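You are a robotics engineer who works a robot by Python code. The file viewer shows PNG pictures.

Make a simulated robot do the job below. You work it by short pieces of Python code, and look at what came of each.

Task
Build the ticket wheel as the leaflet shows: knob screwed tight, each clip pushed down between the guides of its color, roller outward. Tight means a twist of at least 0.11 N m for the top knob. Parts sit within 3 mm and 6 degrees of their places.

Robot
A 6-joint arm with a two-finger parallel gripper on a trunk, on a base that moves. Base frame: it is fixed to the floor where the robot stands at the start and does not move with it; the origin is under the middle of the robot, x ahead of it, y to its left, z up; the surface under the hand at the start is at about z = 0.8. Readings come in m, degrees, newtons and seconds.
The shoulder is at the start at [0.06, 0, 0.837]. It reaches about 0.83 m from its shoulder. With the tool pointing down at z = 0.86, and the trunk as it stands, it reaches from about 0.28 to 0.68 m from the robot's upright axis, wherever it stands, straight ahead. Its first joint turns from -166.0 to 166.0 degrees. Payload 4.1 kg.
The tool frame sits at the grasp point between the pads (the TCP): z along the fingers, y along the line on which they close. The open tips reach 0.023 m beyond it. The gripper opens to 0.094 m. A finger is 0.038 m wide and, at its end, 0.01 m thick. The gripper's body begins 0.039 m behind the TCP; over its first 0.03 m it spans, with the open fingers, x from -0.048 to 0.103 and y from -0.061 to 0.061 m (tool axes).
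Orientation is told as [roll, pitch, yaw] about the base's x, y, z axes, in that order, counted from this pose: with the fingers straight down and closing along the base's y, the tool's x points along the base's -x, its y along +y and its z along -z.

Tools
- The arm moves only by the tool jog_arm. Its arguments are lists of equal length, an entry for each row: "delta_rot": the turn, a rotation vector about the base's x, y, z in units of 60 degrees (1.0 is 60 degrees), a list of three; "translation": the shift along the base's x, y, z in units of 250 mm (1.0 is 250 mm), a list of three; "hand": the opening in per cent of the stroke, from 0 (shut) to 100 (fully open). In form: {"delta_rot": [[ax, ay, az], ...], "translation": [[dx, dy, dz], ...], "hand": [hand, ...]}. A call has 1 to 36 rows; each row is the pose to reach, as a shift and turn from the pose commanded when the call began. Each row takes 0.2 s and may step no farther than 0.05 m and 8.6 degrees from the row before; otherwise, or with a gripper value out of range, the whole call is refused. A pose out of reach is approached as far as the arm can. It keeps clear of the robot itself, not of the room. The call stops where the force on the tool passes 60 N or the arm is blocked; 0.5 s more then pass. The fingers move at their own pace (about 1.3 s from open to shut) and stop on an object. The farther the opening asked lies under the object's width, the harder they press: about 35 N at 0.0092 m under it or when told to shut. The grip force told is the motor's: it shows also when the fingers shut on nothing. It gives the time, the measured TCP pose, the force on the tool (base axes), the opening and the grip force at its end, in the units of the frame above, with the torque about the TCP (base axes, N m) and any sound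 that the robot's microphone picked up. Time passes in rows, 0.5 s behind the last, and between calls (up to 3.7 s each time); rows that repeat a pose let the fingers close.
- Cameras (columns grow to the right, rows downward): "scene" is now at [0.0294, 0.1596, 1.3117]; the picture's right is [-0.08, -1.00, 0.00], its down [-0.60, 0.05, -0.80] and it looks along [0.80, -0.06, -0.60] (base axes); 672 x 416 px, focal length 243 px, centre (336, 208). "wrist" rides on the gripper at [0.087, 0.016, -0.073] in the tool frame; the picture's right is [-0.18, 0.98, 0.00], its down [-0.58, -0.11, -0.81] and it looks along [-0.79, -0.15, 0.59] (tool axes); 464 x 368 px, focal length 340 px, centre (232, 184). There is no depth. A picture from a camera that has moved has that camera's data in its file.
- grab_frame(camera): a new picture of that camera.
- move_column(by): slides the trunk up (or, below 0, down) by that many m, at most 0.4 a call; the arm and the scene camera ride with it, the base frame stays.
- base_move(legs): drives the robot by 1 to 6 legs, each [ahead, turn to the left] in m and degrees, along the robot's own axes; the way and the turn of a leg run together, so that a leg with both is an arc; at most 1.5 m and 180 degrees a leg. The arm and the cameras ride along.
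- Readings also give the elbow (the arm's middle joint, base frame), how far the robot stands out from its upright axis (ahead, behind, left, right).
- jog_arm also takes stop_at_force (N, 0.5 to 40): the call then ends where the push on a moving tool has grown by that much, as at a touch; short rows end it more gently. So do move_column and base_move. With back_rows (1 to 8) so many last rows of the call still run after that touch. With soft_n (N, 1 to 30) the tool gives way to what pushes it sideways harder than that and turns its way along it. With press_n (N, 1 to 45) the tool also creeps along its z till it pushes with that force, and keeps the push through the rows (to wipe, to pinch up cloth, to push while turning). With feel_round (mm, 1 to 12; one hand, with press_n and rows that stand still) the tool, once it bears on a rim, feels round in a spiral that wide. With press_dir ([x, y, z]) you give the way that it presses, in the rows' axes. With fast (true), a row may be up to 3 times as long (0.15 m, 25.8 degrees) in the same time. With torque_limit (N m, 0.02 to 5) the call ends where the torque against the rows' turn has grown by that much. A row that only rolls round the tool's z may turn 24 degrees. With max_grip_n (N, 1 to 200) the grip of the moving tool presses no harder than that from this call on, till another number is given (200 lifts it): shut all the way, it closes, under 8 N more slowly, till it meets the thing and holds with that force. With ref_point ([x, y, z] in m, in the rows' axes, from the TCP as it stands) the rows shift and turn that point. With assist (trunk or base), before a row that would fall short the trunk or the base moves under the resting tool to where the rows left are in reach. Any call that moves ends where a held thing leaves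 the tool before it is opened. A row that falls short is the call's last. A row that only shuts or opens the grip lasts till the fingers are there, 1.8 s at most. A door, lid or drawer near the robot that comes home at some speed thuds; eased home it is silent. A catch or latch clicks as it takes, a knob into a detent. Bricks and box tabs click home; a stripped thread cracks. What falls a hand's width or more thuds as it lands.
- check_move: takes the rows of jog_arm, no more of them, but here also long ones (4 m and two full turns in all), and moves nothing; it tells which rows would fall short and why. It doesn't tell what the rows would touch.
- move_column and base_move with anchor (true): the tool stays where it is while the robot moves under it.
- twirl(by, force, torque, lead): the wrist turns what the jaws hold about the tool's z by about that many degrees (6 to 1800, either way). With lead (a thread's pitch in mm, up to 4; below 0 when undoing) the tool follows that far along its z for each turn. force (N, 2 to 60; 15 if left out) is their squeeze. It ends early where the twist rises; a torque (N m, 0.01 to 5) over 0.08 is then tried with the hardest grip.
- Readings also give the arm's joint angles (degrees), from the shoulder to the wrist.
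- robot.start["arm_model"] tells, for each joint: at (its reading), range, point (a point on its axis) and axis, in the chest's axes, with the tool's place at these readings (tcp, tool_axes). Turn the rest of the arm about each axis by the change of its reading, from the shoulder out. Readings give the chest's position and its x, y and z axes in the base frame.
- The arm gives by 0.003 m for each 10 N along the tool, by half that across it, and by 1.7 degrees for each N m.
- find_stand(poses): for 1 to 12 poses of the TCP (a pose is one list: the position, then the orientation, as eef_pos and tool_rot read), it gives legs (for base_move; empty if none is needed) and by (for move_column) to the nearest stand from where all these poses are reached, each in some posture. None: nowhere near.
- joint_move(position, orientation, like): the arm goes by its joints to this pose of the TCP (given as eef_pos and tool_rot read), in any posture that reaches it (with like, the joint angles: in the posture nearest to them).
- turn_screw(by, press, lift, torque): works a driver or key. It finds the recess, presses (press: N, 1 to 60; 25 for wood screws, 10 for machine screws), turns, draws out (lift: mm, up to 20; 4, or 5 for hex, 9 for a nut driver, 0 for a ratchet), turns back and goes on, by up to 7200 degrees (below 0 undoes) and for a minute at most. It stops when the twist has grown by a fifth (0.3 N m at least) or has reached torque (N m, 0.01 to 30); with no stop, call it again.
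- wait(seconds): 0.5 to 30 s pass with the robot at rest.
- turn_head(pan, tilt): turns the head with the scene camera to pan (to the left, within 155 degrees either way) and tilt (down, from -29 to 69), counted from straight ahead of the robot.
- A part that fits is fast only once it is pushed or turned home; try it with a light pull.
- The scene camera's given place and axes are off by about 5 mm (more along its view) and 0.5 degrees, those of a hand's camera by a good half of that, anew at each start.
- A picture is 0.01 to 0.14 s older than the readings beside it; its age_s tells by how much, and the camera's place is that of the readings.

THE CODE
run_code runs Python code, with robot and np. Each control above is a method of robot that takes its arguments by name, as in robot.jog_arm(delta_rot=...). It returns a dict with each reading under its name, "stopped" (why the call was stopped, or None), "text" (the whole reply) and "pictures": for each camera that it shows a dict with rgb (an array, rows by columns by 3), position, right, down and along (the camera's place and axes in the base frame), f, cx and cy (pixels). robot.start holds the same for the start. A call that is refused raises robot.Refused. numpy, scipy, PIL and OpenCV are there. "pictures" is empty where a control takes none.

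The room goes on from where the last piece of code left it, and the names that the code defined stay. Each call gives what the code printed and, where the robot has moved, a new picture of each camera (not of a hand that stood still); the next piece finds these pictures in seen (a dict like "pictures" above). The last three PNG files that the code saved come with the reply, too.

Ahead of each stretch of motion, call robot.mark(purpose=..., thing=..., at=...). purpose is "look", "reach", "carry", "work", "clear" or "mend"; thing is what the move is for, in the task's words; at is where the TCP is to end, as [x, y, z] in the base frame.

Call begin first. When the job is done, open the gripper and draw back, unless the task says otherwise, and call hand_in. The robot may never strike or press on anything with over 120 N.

Request:
begin()

```text
The code runs in /workdir/runs/start0.
time_s: 0.0
eef_pos: [0.399, -0.1574, 1.1134]
tool_rot: [0.1, 0.0, 0.0]
ft_force: [0.1, 0.0, 0.8]
moment: [0.0, 0.0, 0.01]
finger_gap: 0.0943
grip_force: 0.0
joint angles: [25.0, 6.3, 0.0, 64.0, 0.0, 109.8, -25.0]
elbow: [0.1241, -0.03, 1.1439]
trunk travel left (down, up): [-0.267, 0.323]
robot x, y, heading: [0.0009, 0.0047, 0.1]
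stands out: [0.449, 0.255, 0.276, 0.268]
chest position: [0.0002, -0.0001, 0.8366]
chest axes: [[1.0, 0.0, 0.0], [0.0, 1.0, 0.0], [0.0, 0.0, 1.0]]
head pan, tilt: [-4.4, 37.1]
at 0 s; pictures: scene, wrist
```

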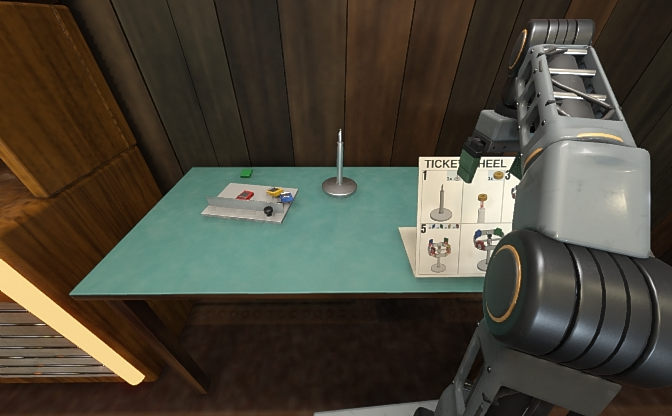

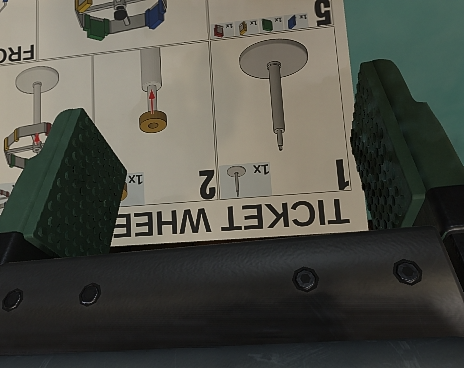

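```python
from PIL import Image
import cv2
print(robot.start.keys())
print(robot.start['arm_model'])
def show(p, name, crop=None, s=3, rot=False):
    a = p['rgb'] if isinstance(p, dict) else p
    if crop: a = a[crop[1]:crop[3], crop[0]:crop[2]]
    if rot: a = a[::-1, ::-1]
    im = Image.fromarray(np.ascontiguousarray(a)); im = im.resize((int(im.width*s), int(im.height*s)), Image.LANCZOS); im.save(name)
P = robot.start['pictures']
for k,v in P.items(): print(k, {a:b for a,b in v.items() if a!='rgb'})
show(P['scene'], 'a.png', (180,110,380,240), 6)
show(P['scene'], 'b.png', (390,140,540,290), 6)
show(P['wrist'], 'c.png', None, 2.5, True)
```

```text
dict_keys(['stopped', 'text', 'time_s', 'eef_pos', 'tool_rot', 'ft_force', 'moment', 'finger_gap', 'grip_force', 'joint angles', 'elbow', 'trunk travel left (down, up)', 'robot x, y, heading', 'stands out', 'chest position', 'chest axes', 'head pan, tilt', 'pictures', 'arm_model'])
{'at': [24.96, 6.26, 0.0, 63.96, 0.0, 109.77, -24.96], 'range': [[-164.0, 164.0], [-84.0, 118.0], [0.0, 0.0], [2.0, 147.0], [-164.0, 164.0], [-115.0, 115.0], [-172.0, 172.0]], 'point': [[0.06, 0.0, -0.1608], [0.06, 0.0, 0.0001], [0.0693, -0.0043, 0.0932], [0.1235, -0.0296, 0.3064], [0.2044, -0.0672, 0.377], [0.3998, -0.1582, 0.4545], [0.3998, -0.1582, 0.3845]], 'axis': [[0.0, 0.0, -1.0], [0.422, 0.9066, 0.0], [0.0, 0.0, 0.0], [0.422, 0.9066, 0.0], [0.8532, -0.3971, 0.3383], [0.422, 0.9066, 0.0], [0.0, 0.0, -1.0]], 'slides': [False, False, False, False, False, False, False], 'tcp': [0.3998, -0.1582, 0.2775], 'tool_axes': [[-1.0, 0.0001, 0.0], [0.0001, 1.0, 0.0], [0.0, 0.0, -1.0]]}
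scene {'position': array([0.0294, 0.1596, 1.3117]), 'right': array([-0.0761, -0.9971,  0.    ]), 'down': array([-0.6008,  0.0458, -0.7981]), 'along': array([ 0.7958, -0.0607, -0.6026]), 'f': 243.4, 'cx': 336.0, 'cy': 208.0, 'age_s': 0.021}
wrist {'position': array([ 0.3113, -0.1424,  1.1885]), 'right': array([0.1827, 0.9832, 0.001 ]), 'down': array([ 0.5817, -0.109 ,  0.8061]), 'along': array([ 0.7926, -0.1466, -0.5918]), 'f': 339.8, 'cx': 232.0, 'cy': 184.0, 'age_s': 0.044}
at 0 s; pictures: a.png, b.png, c.png
```

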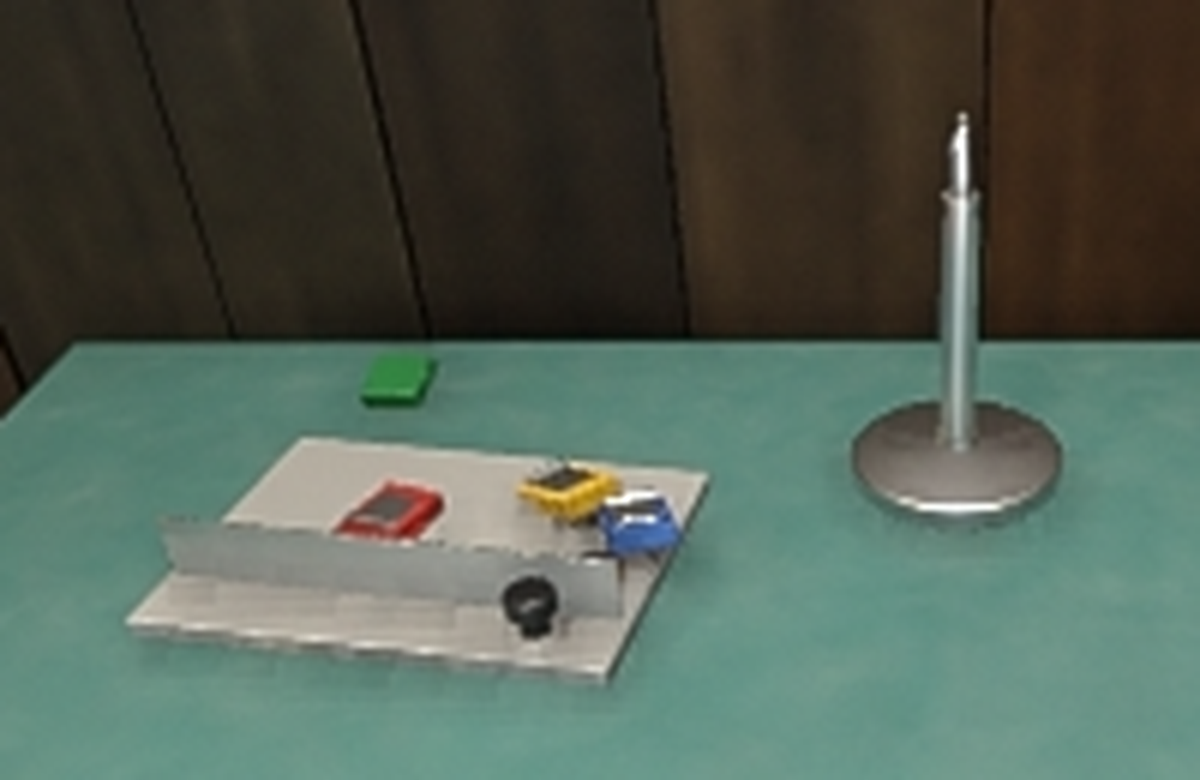

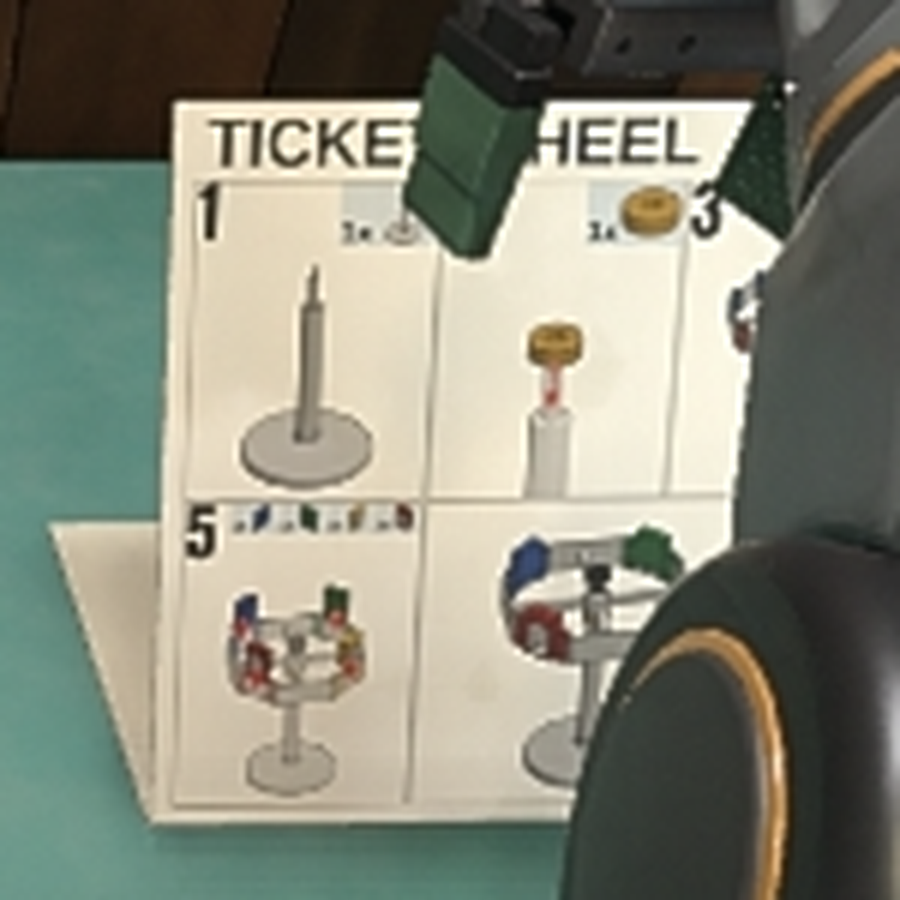

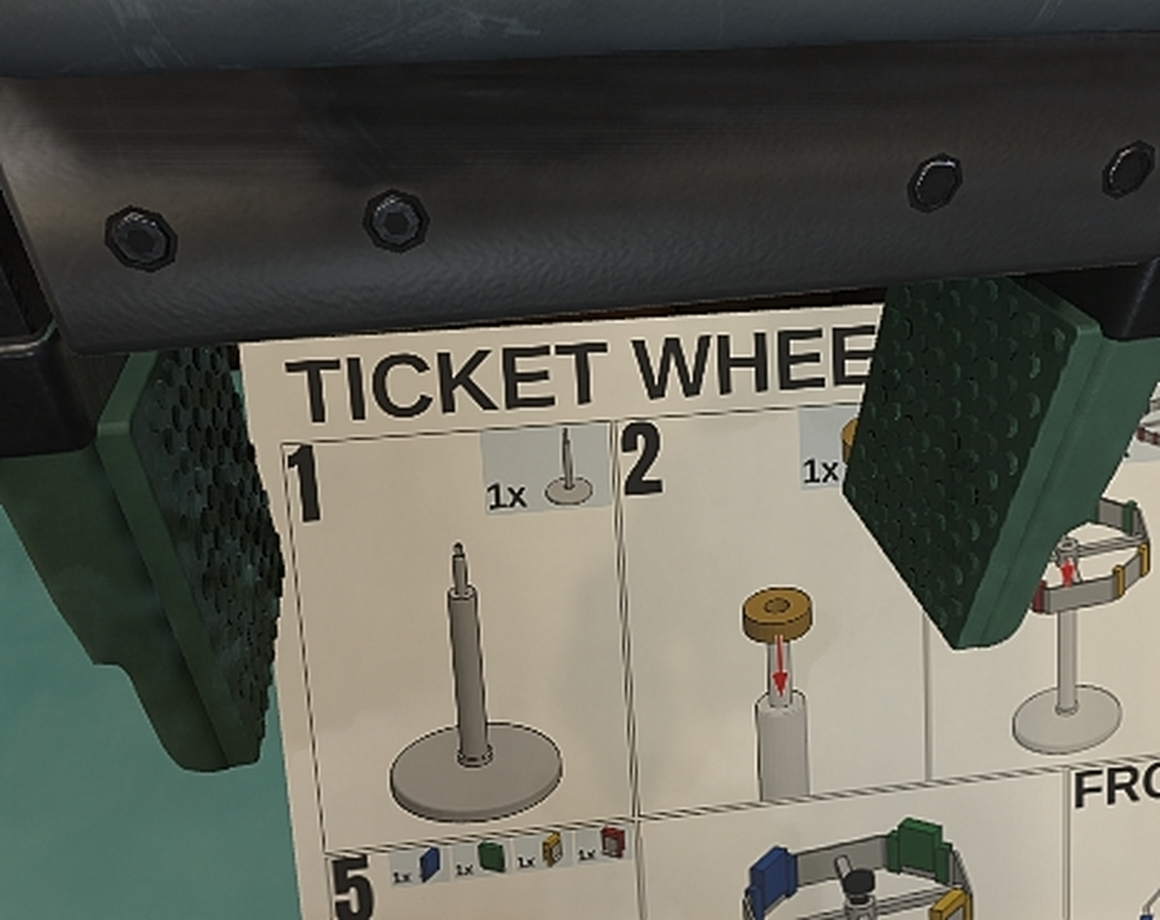

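```python
def ray(p,u,v):
    d = p['along'] + (u-p['cx'])/p['f']*p['right'] + (v-p['cy'])/p['f']*p['down']
    return d/np.linalg.norm(d)
def onz(p,u,v,z):
    d = ray(p,u,v); return p['position'] + d*(z-p['position'][2])/d[2]
def proj(p,X):
    X=np.asarray(X,float)-p['position']; z=X@p['along']
    return np.stack([p['cx']+p['f']*(X@p['right'])/z, p['cy']+p['f']*(X@p['down'])/z],-1)
np.set_printoptions(precision=4,suppress=True)
S0=P['scene']
for n,uv in dict(stand=(339.5,187.5),green=(246.5,174),red=(245,196),yellow=(275,192),blue=(286.5,198),knob=(269,215),t1=(201,214),t2=(281,223),t3=(298,189),t4=(230,183),tabFL=(70,294),tabBL=(192,167),tabF=(480,292),tabB=(415,166),leafFL=(415,277),leafBL=(398,227)).items():
    print(n,onz(S0,*uv,0.8))
fr=[robot.grab_frame(camera='scene') for i in range(2)]
print(fr[0].keys()); print(fr[0]['text'])
print(np.abs(fr[0]['pictures']['scene']['rgb'].astype(int)-fr[1]['pictures']['scene']['rgb']).mean())
```

```text
stand [0.8373 0.0842 0.8   ]
green [0.9752 0.4717 0.8   ]
red [0.8051 0.4411 0.8   ]
yellow [0.8241 0.3328 0.8   ]
blue [0.7801 0.2855 0.8   ]
knob [0.6834 0.3355 0.8   ]
t1 [0.7063 0.5654 0.8   ]
t2 [0.6386 0.291  0.8   ]
t3 [0.8387 0.2462 0.8   ]
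t4 [0.9048 0.5221 0.8   ]
tabFL [0.4151 0.7642 0.8   ]
tabBL [1.059  0.7296 0.8   ]
tabF [ 0.3461 -0.2103  0.8   ]
tabB [ 0.9923 -0.2721  0.8   ]
leafFL [ 0.4003 -0.0697  0.8   ]
leafBL [ 0.5908 -0.0798  0.8   ]
dict_keys(['stopped', 'text', 'taken', 'pictures'])
taken
0.7994088160103785
at 0 s; pictures: none, as the robot has not moved
```

```python
from scipy.spatial.transform import Rotation as Rot
def tri(obs):
    A=np.zeros((3,3)); b=np.zeros(3)
    for p,u,v in obs:
        d=ray(p,u,v); M=np.eye(3)-np.outer(d,d); A+=M; b+=M@p['position']
    X=np.linalg.solve(A,b)
    return X,[np.round(proj(p,X)-[u,v],1) for p,u,v in obs]
W0=P['wrist']
print(tri([(S0,419,157),(W0,368,230.5)]))
print(tri([(S0,390+428/6,140+497/6),(W0,464-637/2.5,368-820/2.5)]))
print(tri([(S0,390+186/6,140+498/6),(W0,464-327/2.5,368-856/2.5)]))
for z in (0.8,):
  d=ray(S0,340.5,129); t=(0.8373-S0['position'][0])/d[0]; print('top',S0['position']+t*d)
  d=ray(S0,340.2,142.5); t=(0.8373-S0['position'][0])/d[0]; print('shoulder',S0['position']+t*d)
print(robot.find_stand(poses=[[0.837,0.084,1.05,0,0,0],[0.80,0.31,0.83,0,0,0]]))
print(robot.find_stand(poses=[[0.837,0.084,1.05,0,0,0],[0.975,0.47,0.83,0,0,0]]))
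```

```text
(array([ 0.5578, -0.0816,  1.0589]), [array([-0. , -1.5]), array([-0.8, -4.8])])
(array([ 0.4702, -0.1912,  0.9121]), [array([0.3, 0.3]), array([0.8, 0.8])])
(array([ 0.4736, -0.0869,  0.9162]), [array([0. , 0.1]), array([0.1, 0.1])])
top [0.8373 0.0828 1.0312]
shoulder [0.8373 0.0834 0.984 ]
{'stopped': None, 'text': 'legs: [[0.0, 14.0], [0.3092, 0.0], [0.0, -14.0]]\nby: 0.3', 'legs': [[0.0, 14.0], [0.3092, 0.0], [0.0, -14.0]], 'by': 0.3, 'pictures': {}}
{'stopped': None, 'text': 'legs: [[0.0, 33.7], [0.5408, 0.0], [0.0, -33.7]]\nby: 0.3', 'legs': [[0.0, 33.7], [0.5408, 0.0], [0.0, -33.7]], 'by': 0.3, 'pictures': {}}
at 0 s; pictures: scene, wrist
```

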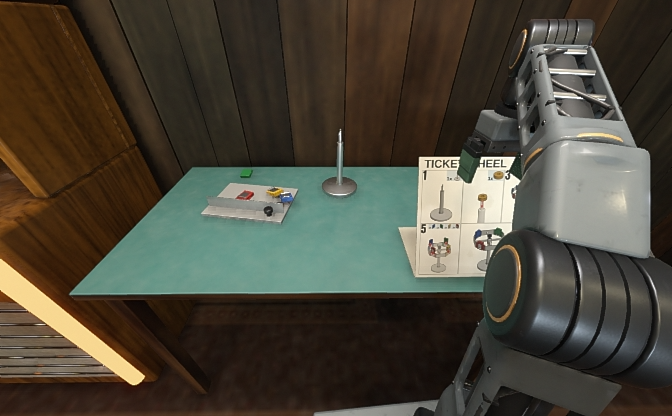

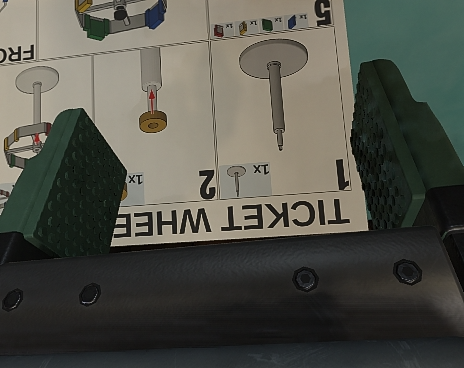

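```python
R0=np.diag([-1.,1.,-1.])
def RPY(r,p,y): return Rot.from_euler('xyz',[r,p,y],degrees=True).as_matrix()@R0
def toRPY(R): return Rot.from_matrix(R@R0.T).as_euler('xyz',degrees=True)
class St: pass
st=St(); st.last=robot.start; st.p=np.array(robot.start['eef_pos'],float); st.R=RPY(*robot.start['tool_rot']); st.hand=100.
LOG=[]
def upd(r,sync=False,quiet=False):
    st.last=r; LOG.append(r)
    if sync or r.get('stopped'):
        st.p=np.array(r['eef_pos'],float); st.R=RPY(*r['tool_rot'])
    if not quiet:
        print('stop:',r.get('stopped'),'| pos',r['eef_pos'],'rot',r['tool_rot'],'F',r['ft_force'],'M',r['moment'],'gap',r['finger_gap'],'gf',r['grip_force'],'q',r['joint angles'], {k:v for k,v in r.items() if k not in robot.start})
    return r
def path(wps,v=0.04,w=7.0,ease=True,minrows=2):
    # wps: list of (p,R,hand) ; None keeps the former. corners are rounded a little, ends eased
    pts=[(st.p.copy(),st.R.copy(),st.hand)]
    for p,R,h in wps:
        a=pts[-1]; pts.append((a[0] if p is None else np.array(p,float), a[1] if R is None else R, a[2] if h is None else h))
    L=[max(np.linalg.norm(b[0]-a[0])/v, np.degrees(Rot.from_matrix(b[1]@a[1].T).magnitude())/w,1e-3) for a,b in zip(pts,pts[1:])]
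    cum=np.r_[0,np.cumsum(L)]; T=cum[-1]
    n=max(minrows,int(np.ceil(T+(1.4 if ease else 0))))
    sp=np.ones(n)
    if ease and n>=4: sp[0]=sp[-1]=0.45; sp[1]=sp[-2]=0.85
    s=np.cumsum(sp)/sp.sum()*T
    out=[]
    for x in s:
        i=min(np.searchsorted(cum,x-1e-9)-1,len(L)-1); i=max(i,0); t=min((x-cum[i])/L[i],1); a,b=pts[i],pts[i+1]
        out.append((a[0]+(b[0]-a[0])*t, Rot.from_rotvec(Rot.from_matrix(b[1]@a[1].T).as_rotvec()*t).as_matrix()@a[1], a[2]+(b[2]-a[2])*t))
    return out
def rows(ps):
    return dict(translation=[((p-st.p)/0.25).tolist() for p,R,h in ps], delta_rot=[(np.degrees(Rot.from_matrix(R@st.R.T).as_rotvec())/60).tolist() for p,R,h in ps], hand=[float(np.clip(h,0,100)) for p,R,h in ps])
def run(ps,**kw):
    for i in range(0,len(ps),36):
        c=ps[i:i+36]; r=robot.jog_arm(**rows(c),**kw)
        st.p,st.R,st.hand=c[-1][0].copy(),c[-1][1].copy(),c[-1][2]
        upd(r,sync=('press_n' in kw or 'soft_n' in kw))
        if r.get('stopped'): break
    return r
def go(wps,v=0.04,w=7.0,ease=True,**kw): return run(path(wps,v,w,ease),**kw)
def chk(wps):
    ps=[];a=(st.p,st.R,st.hand)
    for p,R,h in wps:
        a=(a[0] if p is None else np.array(p,float), a[1] if R is None else R, a[2] if h is None else h); ps.append(a)
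    print(robot.check_move(**rows(ps))['text'])
def H(g): return g/0.0943*100
tgt=[0.32,-0.325,1.09]
robot.mark(purpose='look',thing='leaflet',at=tgt)
r=go([(tgt,RPY(0,0,-10),None)])
W1=r['pictures']['wrist']; S1=r['pictures']['scene']
show(W1,'a.png',None,3,True)
```

```text
stop: None | pos [0.3199, -0.3259, 1.0913] rot [0.1, -0.1, -10.1] F [0.2, -0.5, 0.2] M [0.02, 0.02, 0.05] gap 0.0943 gf 0.1 q [51.5, 13.4, 0.0, 58.9, 0.1, 107.7, -41.4] {"joints allow a turn about the tool's z of": [210.0, -130.0]}
Traceback (most recent call last):
  File "code4", line 50, in <module>
    W1=r['pictures']['wrist']; S1=r['pictures']['scene']
       ~~~~~~~~~~~~~^^^^^^^^^
KeyError: 'wrist'
at 2 s; pictures: scene, wrist
```

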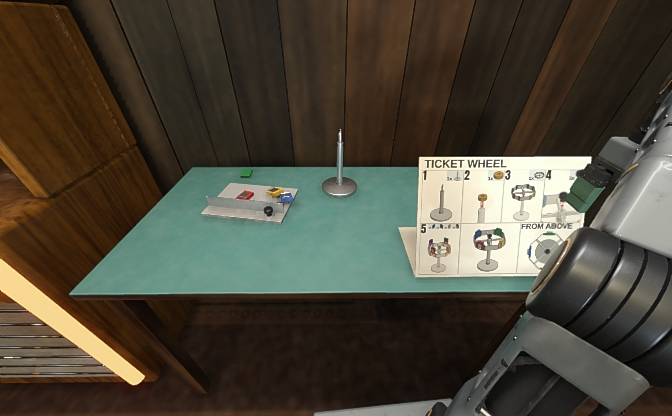

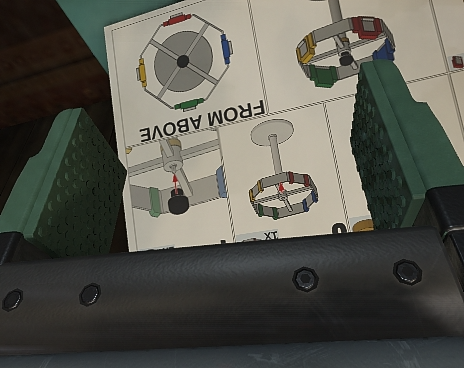

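```python
def grab(cam,n=4):
    fs=[robot.grab_frame(camera=cam)['pictures'][cam] for i in range(n)]
    p=dict(fs[-1]); p['rgb']=np.clip(np.mean([f['rgb'].astype(float) for f in fs],0)+.5,0,255).astype(np.uint8); return p
W1=grab('wrist'); S1=grab('scene')
show(W1,'a.png',(110,110,340,250),6,True)
show(W1,'b.png',(110,0,420,130),5,True)
show(S1,'c.png',(410,150,610,285),7)
```

```text
at 2 s; pictures: a.png, b.png, c.png
```

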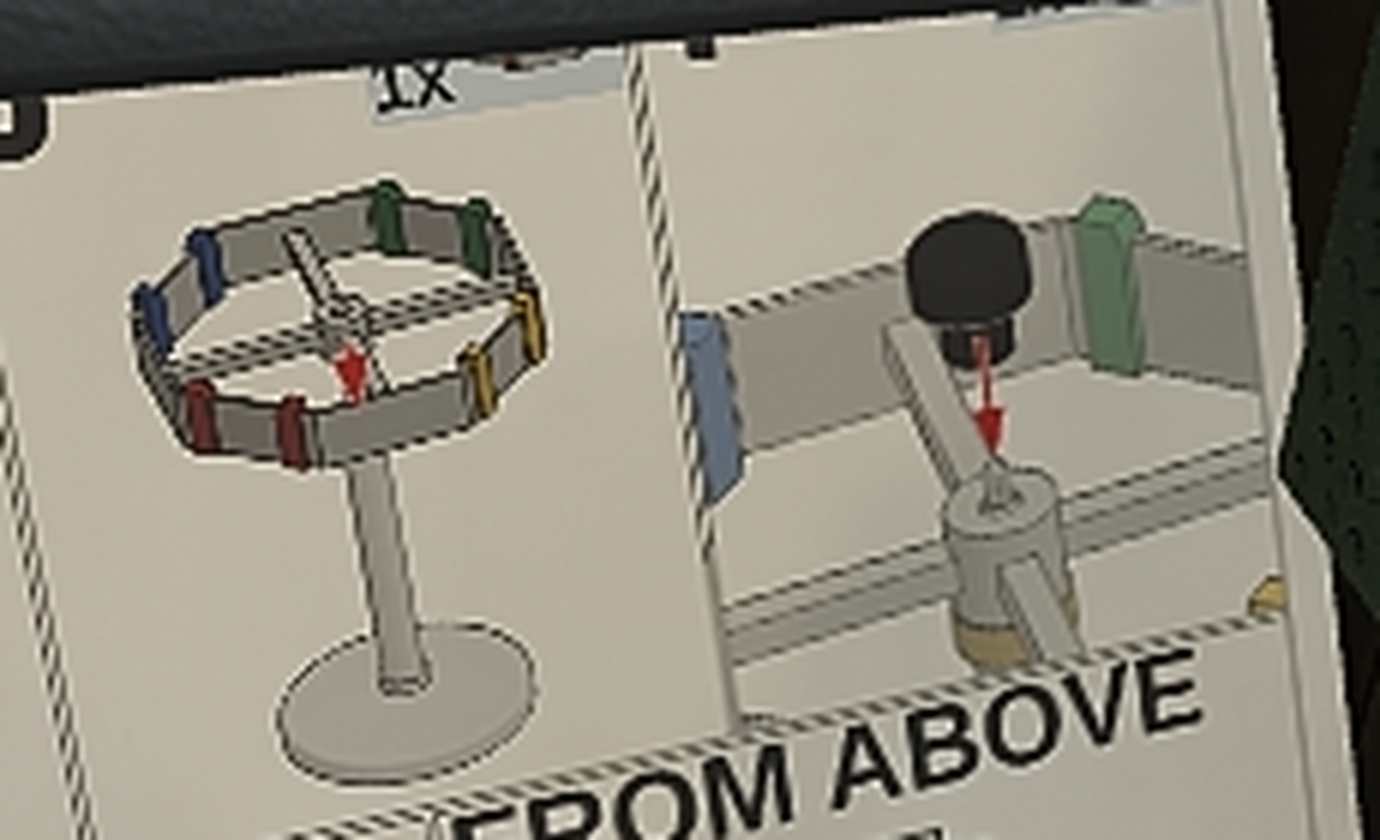

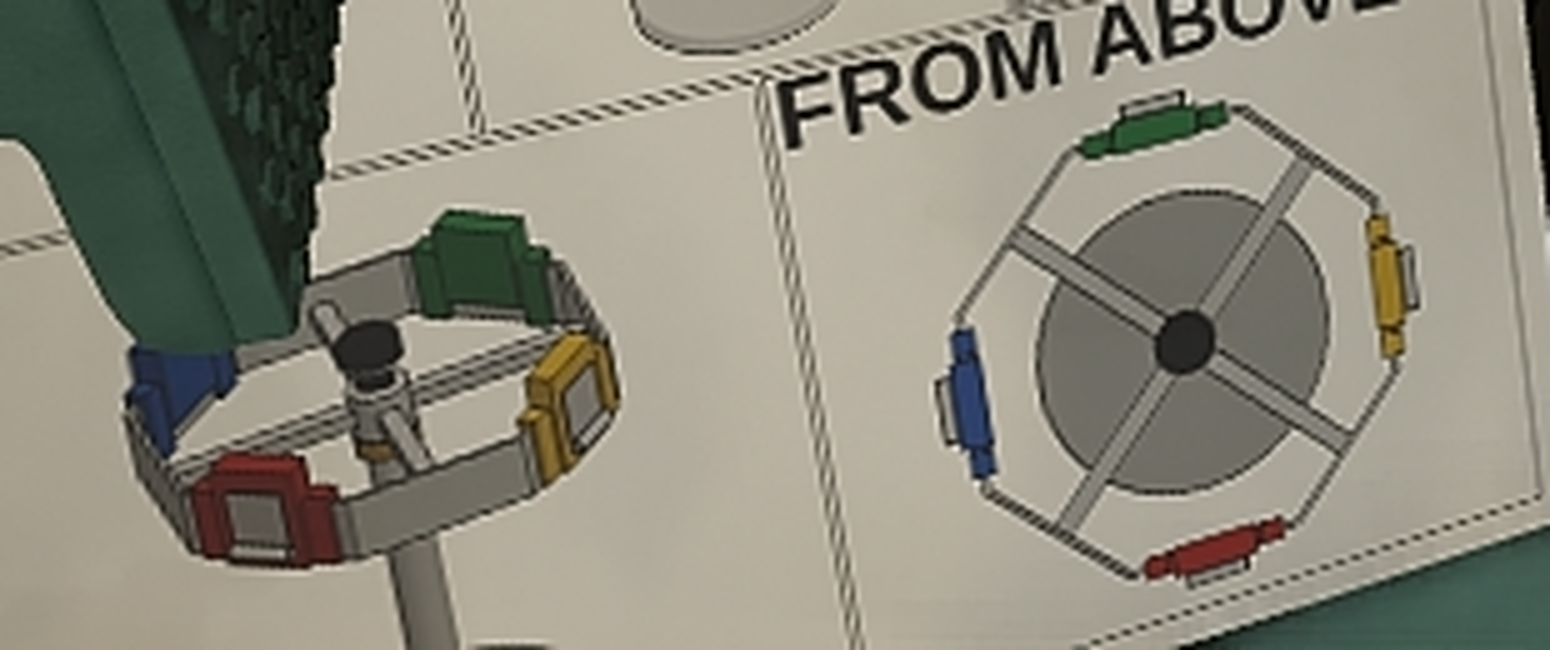

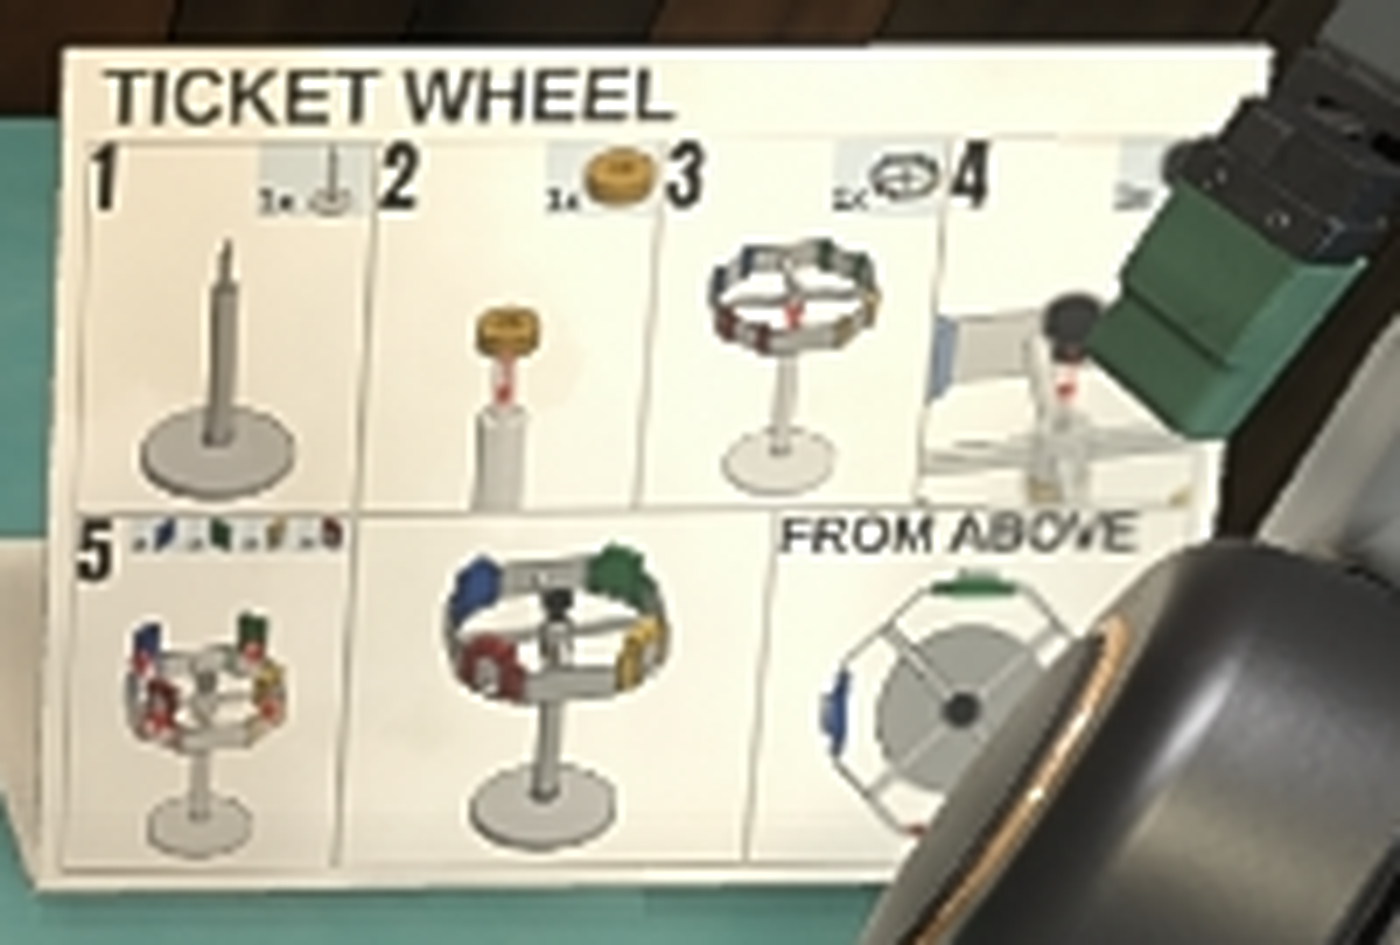

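```python
robot.mark(purpose='reach',thing='washer',at=[0.32,-0.325,1.39])
r=upd(robot.move_column(by=0.3),sync=True); print(r['text'])
r=upd(robot.turn_head(pan=0,tilt=56),quiet=True)
S2=grab('scene'); W2=grab('wrist')
print({a:b for a,b in S2.items() if a!='rgb'})
show(S2,'a.png',None,2.2)
show(W2,'b.png',None,2.5,True)
```

```text
stop: None | pos [0.3201, -0.3272, 1.3929] rot [0.0, 0.0, -10.1] F [-0.2, -0.1, -0.2] M [0.01, 0.0, -0.01] gap 0.0943 gf 0.0 q [51.5, 13.4, 0.0, 58.9, 0.0, 107.7, -41.4] {}
time_s: 6.0
eef_pos: [0.3201, -0.3272, 1.3929]
tool_rot: [0.0, 0.0, -10.1]
ft_force: [-0.2, -0.1, -0.2]
moment: [0.01, 0.0, -0.01]
finger_gap: 0.0943
grip_force: 0.0
joint angles: [51.5, 13.4, 0.0, 58.9, 0.0, 107.7, -41.4]
elbow: [0.1252, -0.0833, 1.4292]
trunk travel left (down, up): [-0.567, 0.023]
robot x, y, heading: [0.0009, 0.0047, 0.1]
stands out: [0.372, 0.255, 0.276, 0.39]
chest position: [-0.0003, 0.0003, 1.1371]
chest axes: [[1.0, 0.0, 0.0], [0.0, 1.0, 0.0], [0.0, 0.0, 1.0]]
head pan, tilt: [-4.4, 37.1]
{'position': array([0.0131, 0.1665, 1.5847]), 'right': array([ 0.0017, -1.    ,  0.    ]), 'down': array([-0.8282, -0.0014, -0.5604]), 'along': array([ 0.5604,  0.0009, -0.8282]), 'f': 243.4, 'cx': 336.0, 'cy': 208.0, 'age_s': 0.013}
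at 7 s; pictures: scene, wrist, a.png, b.png
```

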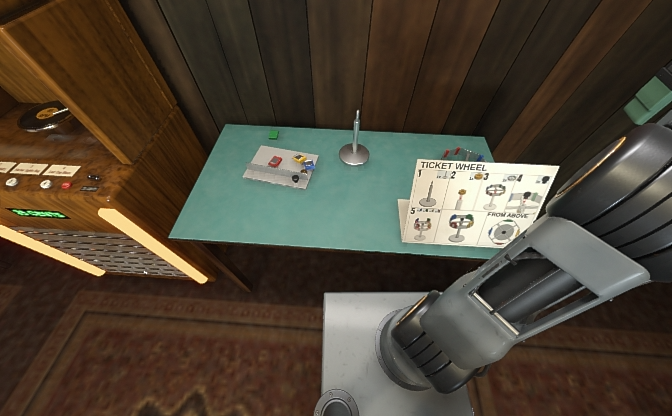

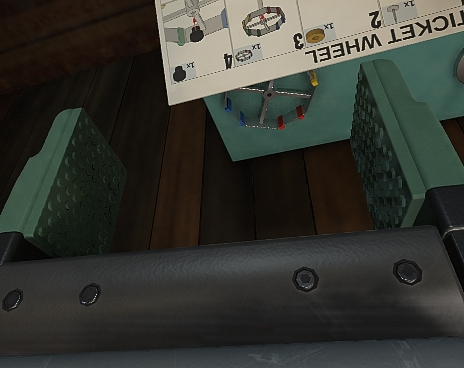

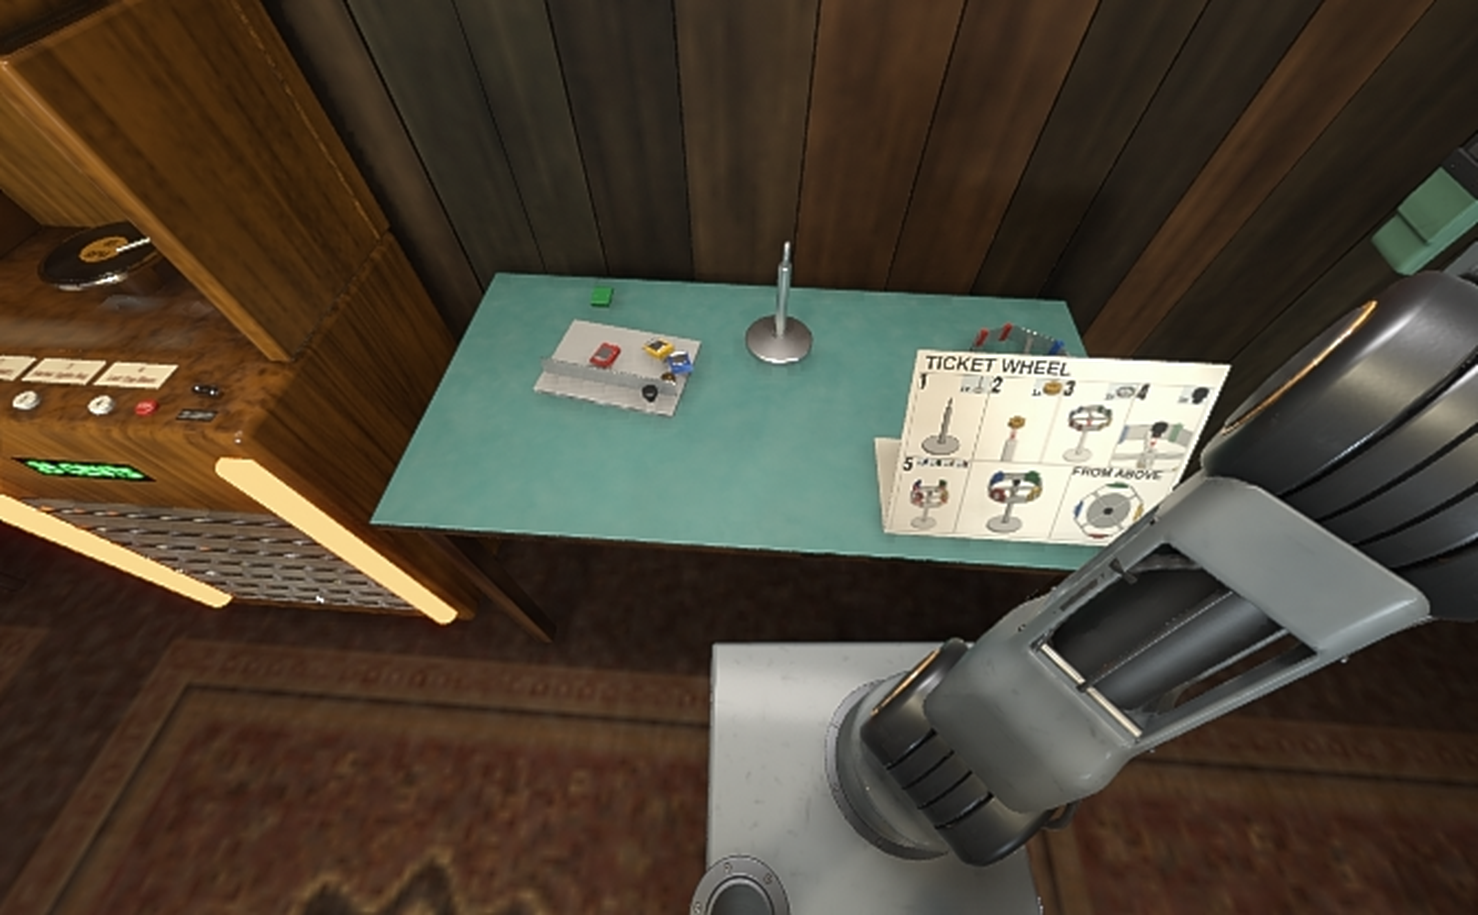

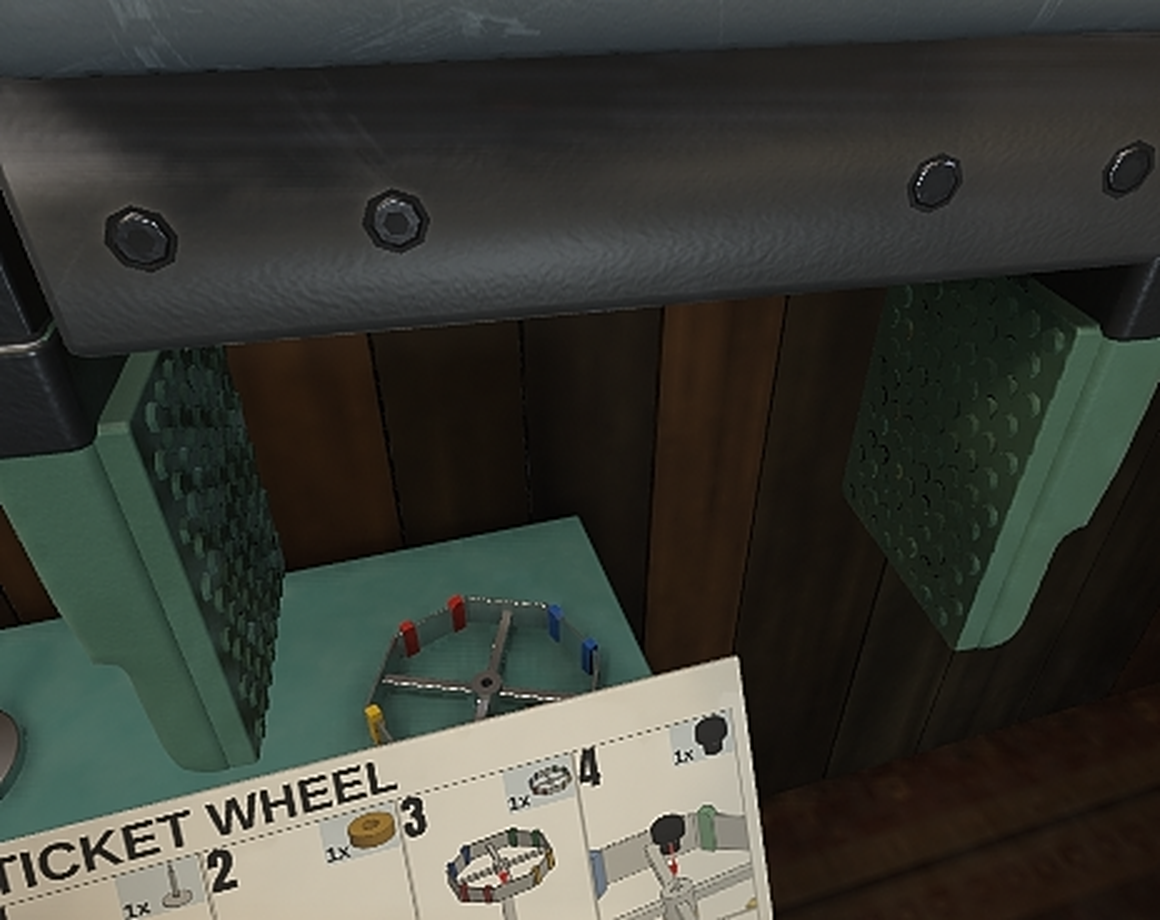

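```python
show(S2,'a.png',(235,120,330,195),14)
show(W2,'b.png',(205,60,335,145),10,True)
print('hub',onz(W2,464-487/2.5,368-683/2.5,0.83))
print('table corner',onz(W2,464-579/2.5,368-517/2.5,0.8), onz(S2,1065/2.2,301/2.2,0.8))
for n,uv in dict(FL=(371,523),FR=(1078,569),BL=(496,273),stand=(780,340),green=(601,297),red=(605,356),yel=(657,349),blue=(681,362),washer=(669,378),knob=(650,396)).items(): print(n,onz(S2,uv[0]/2.2,uv[1]/2.2,0.8))
for z in (0.976,0.95): print('deck',onz(S2,713/2.2,644/2.2,z),onz(S2,940/2.2,643/2.2,z),onz(S2,1038/2.2,900/2.2,z))
print(tri([(S2,918/2.2,351/2.2),(S0,419,157)]))
print(tri([(S2,1231/2.2,365/2.2),(S1,410+1273/7,150+45/7),(W2,464-737/2.5,368-657/2.5)]))
print(tri([(S2,371/2.2,523/2.2),(S0,70,294)]))
print(tri([(S2,787/2.2,241/2.2),(S0,340.5,128.7)]))
```

```text
hub [ 0.7493 -0.3972  0.83  ]
table corner [ 0.9766 -0.5747  0.8   ] [ 0.9624 -0.5506  0.8   ]
FL [0.414  0.7689 0.8   ]
FR [ 0.3363 -0.3585  0.8   ]
BL [1.0575 0.7294 0.8   ]
stand [0.8393 0.0831 0.8   ]
green [0.974  0.4749 0.8   ]
red [0.7926 0.4402 0.8   ]
yel [0.8127 0.3364 0.8   ]
blue [0.7762 0.2849 0.8   ]
washer [0.7329 0.3058 0.8   ]
knob [0.6865 0.3387 0.8   ]
deck [0.1749 0.1959 0.976 ] [ 0.1764 -0.0565  0.976 ] [-0.0448 -0.0967  0.976 ]
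deck [0.1818 0.1971 0.95  ] [ 0.1834 -0.0661  0.95  ] [-0.0473 -0.1079  0.95  ]
(array([ 0.5423, -0.0757,  1.0623]), [array([-0.1, -0. ]), array([0.1, 0. ])])
(array([ 0.536 , -0.5136,  1.048 ]), [array([ 1.4, -1.3]), array([-0.4,  1.2]), array([ 0.9, -1.1])])
(array([0.4194, 0.7741, 0.7922]), [array([ 0.4, -0.4]), array([-0.8,  0.5])])
(array([0.8337, 0.0846, 1.0334]), [array([0.4, 0. ]), array([-0.4,  0. ])])
at 7 s; pictures: a.png, b.png
```

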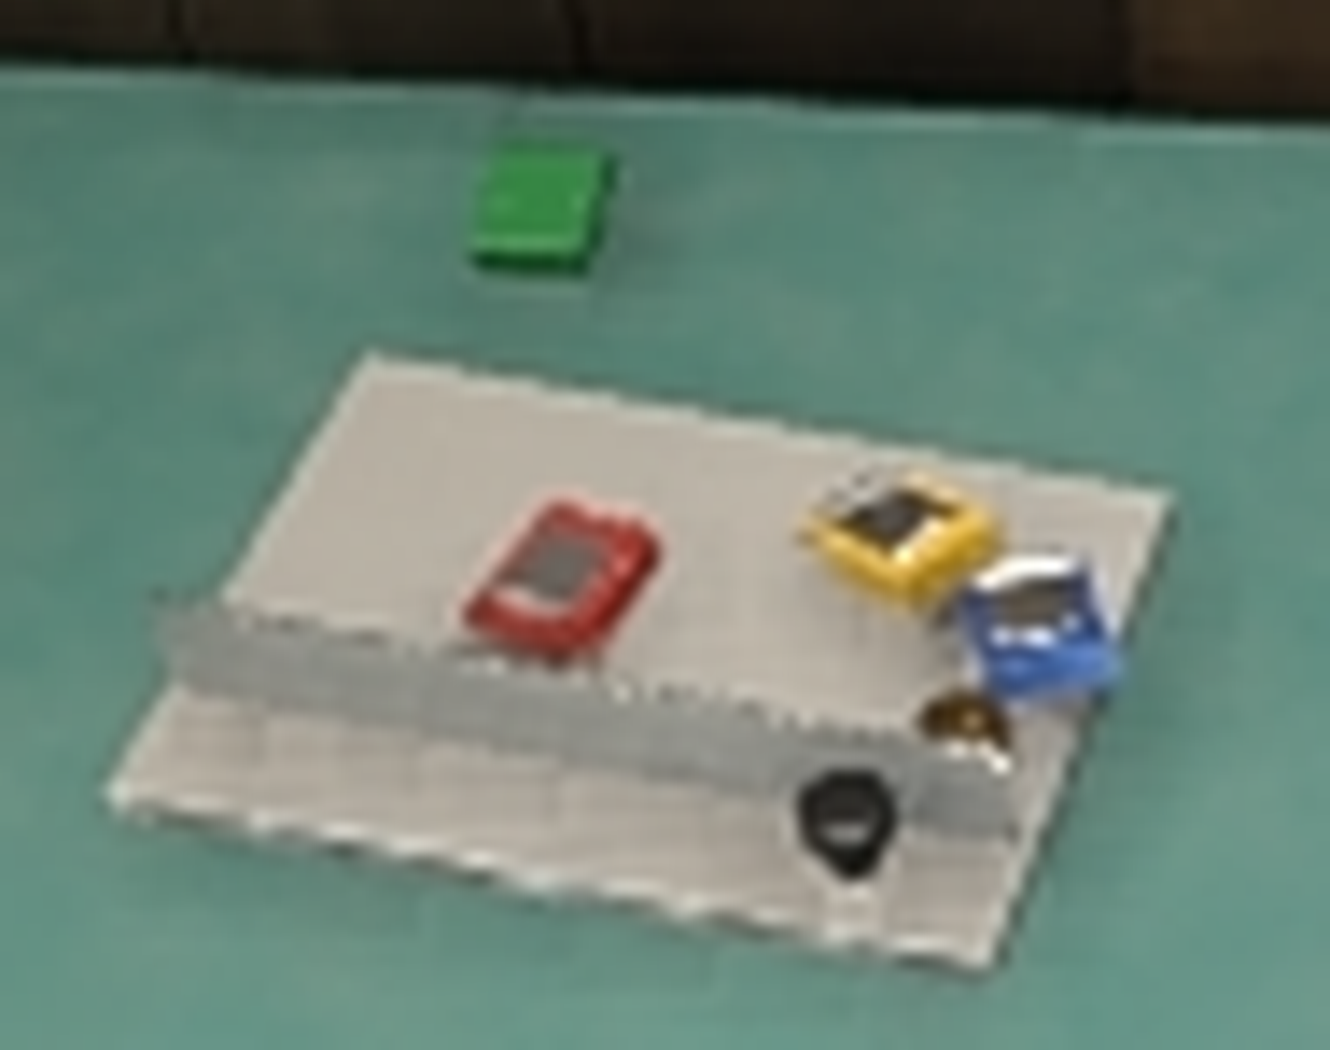

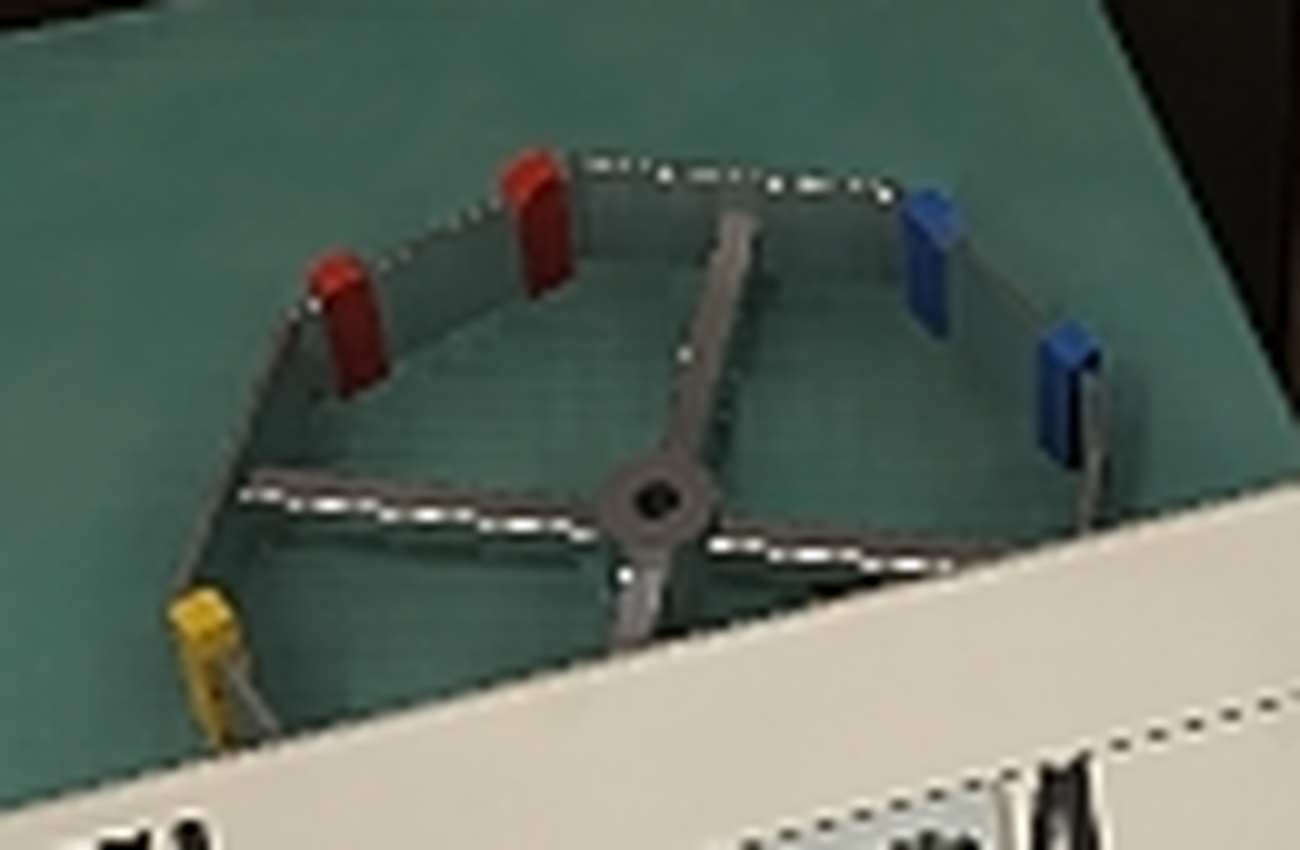

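```python
robot.mark(purpose='reach',thing='washer',at=[0.48,-0.327,1.39])
t0=st.last['time_s']
r=upd(robot.base_move(legs=[[0.16,0]]),sync=True); print(r['text']); print(t0,r['time_s'])
S3=grab('scene'); W3=grab('wrist')
show(S3,'a.png',(200,110,400,240),7)
show(W3,'b.png',None,3,True)
```

```text
stop: None | pos [0.4747, -0.3246, 1.3918] rot [0.0, -0.1, -9.9] F [0.8, 0.2, -0.8] M [-0.01, 0.0, 0.03] gap 0.0943 gf 0.0 q [51.5, 13.5, 0.0, 58.7, 0.0, 107.8, -41.4] {}
time_s: 9.2
eef_pos: [0.4747, -0.3246, 1.3918]
tool_rot: [0.0, -0.1, -9.9]
ft_force: [0.8, 0.2, -0.8]
moment: [-0.01, 0.0, 0.03]
finger_gap: 0.0943
grip_force: 0.0
joint angles: [51.5, 13.5, 0.0, 58.7, 0.0, 107.8, -41.4]
elbow: [0.2793, -0.0855, 1.4313]
trunk travel left (down, up): [-0.567, 0.023]
robot x, y, heading: [0.153, 0.0004, 0.2]
stands out: [0.373, 0.255, 0.276, 0.39]
chest position: [0.1547, 0.0, 1.1365]
chest axes: [[1.0, 0.0053, -0.0001], [-0.0053, 1.0, 0.0], [0.0001, 0.0, 1.0]]
head pan, tilt: [0.1, 55.9]
7.2 9.2
at 9 s; pictures: scene, wrist, a.png, b.png
```

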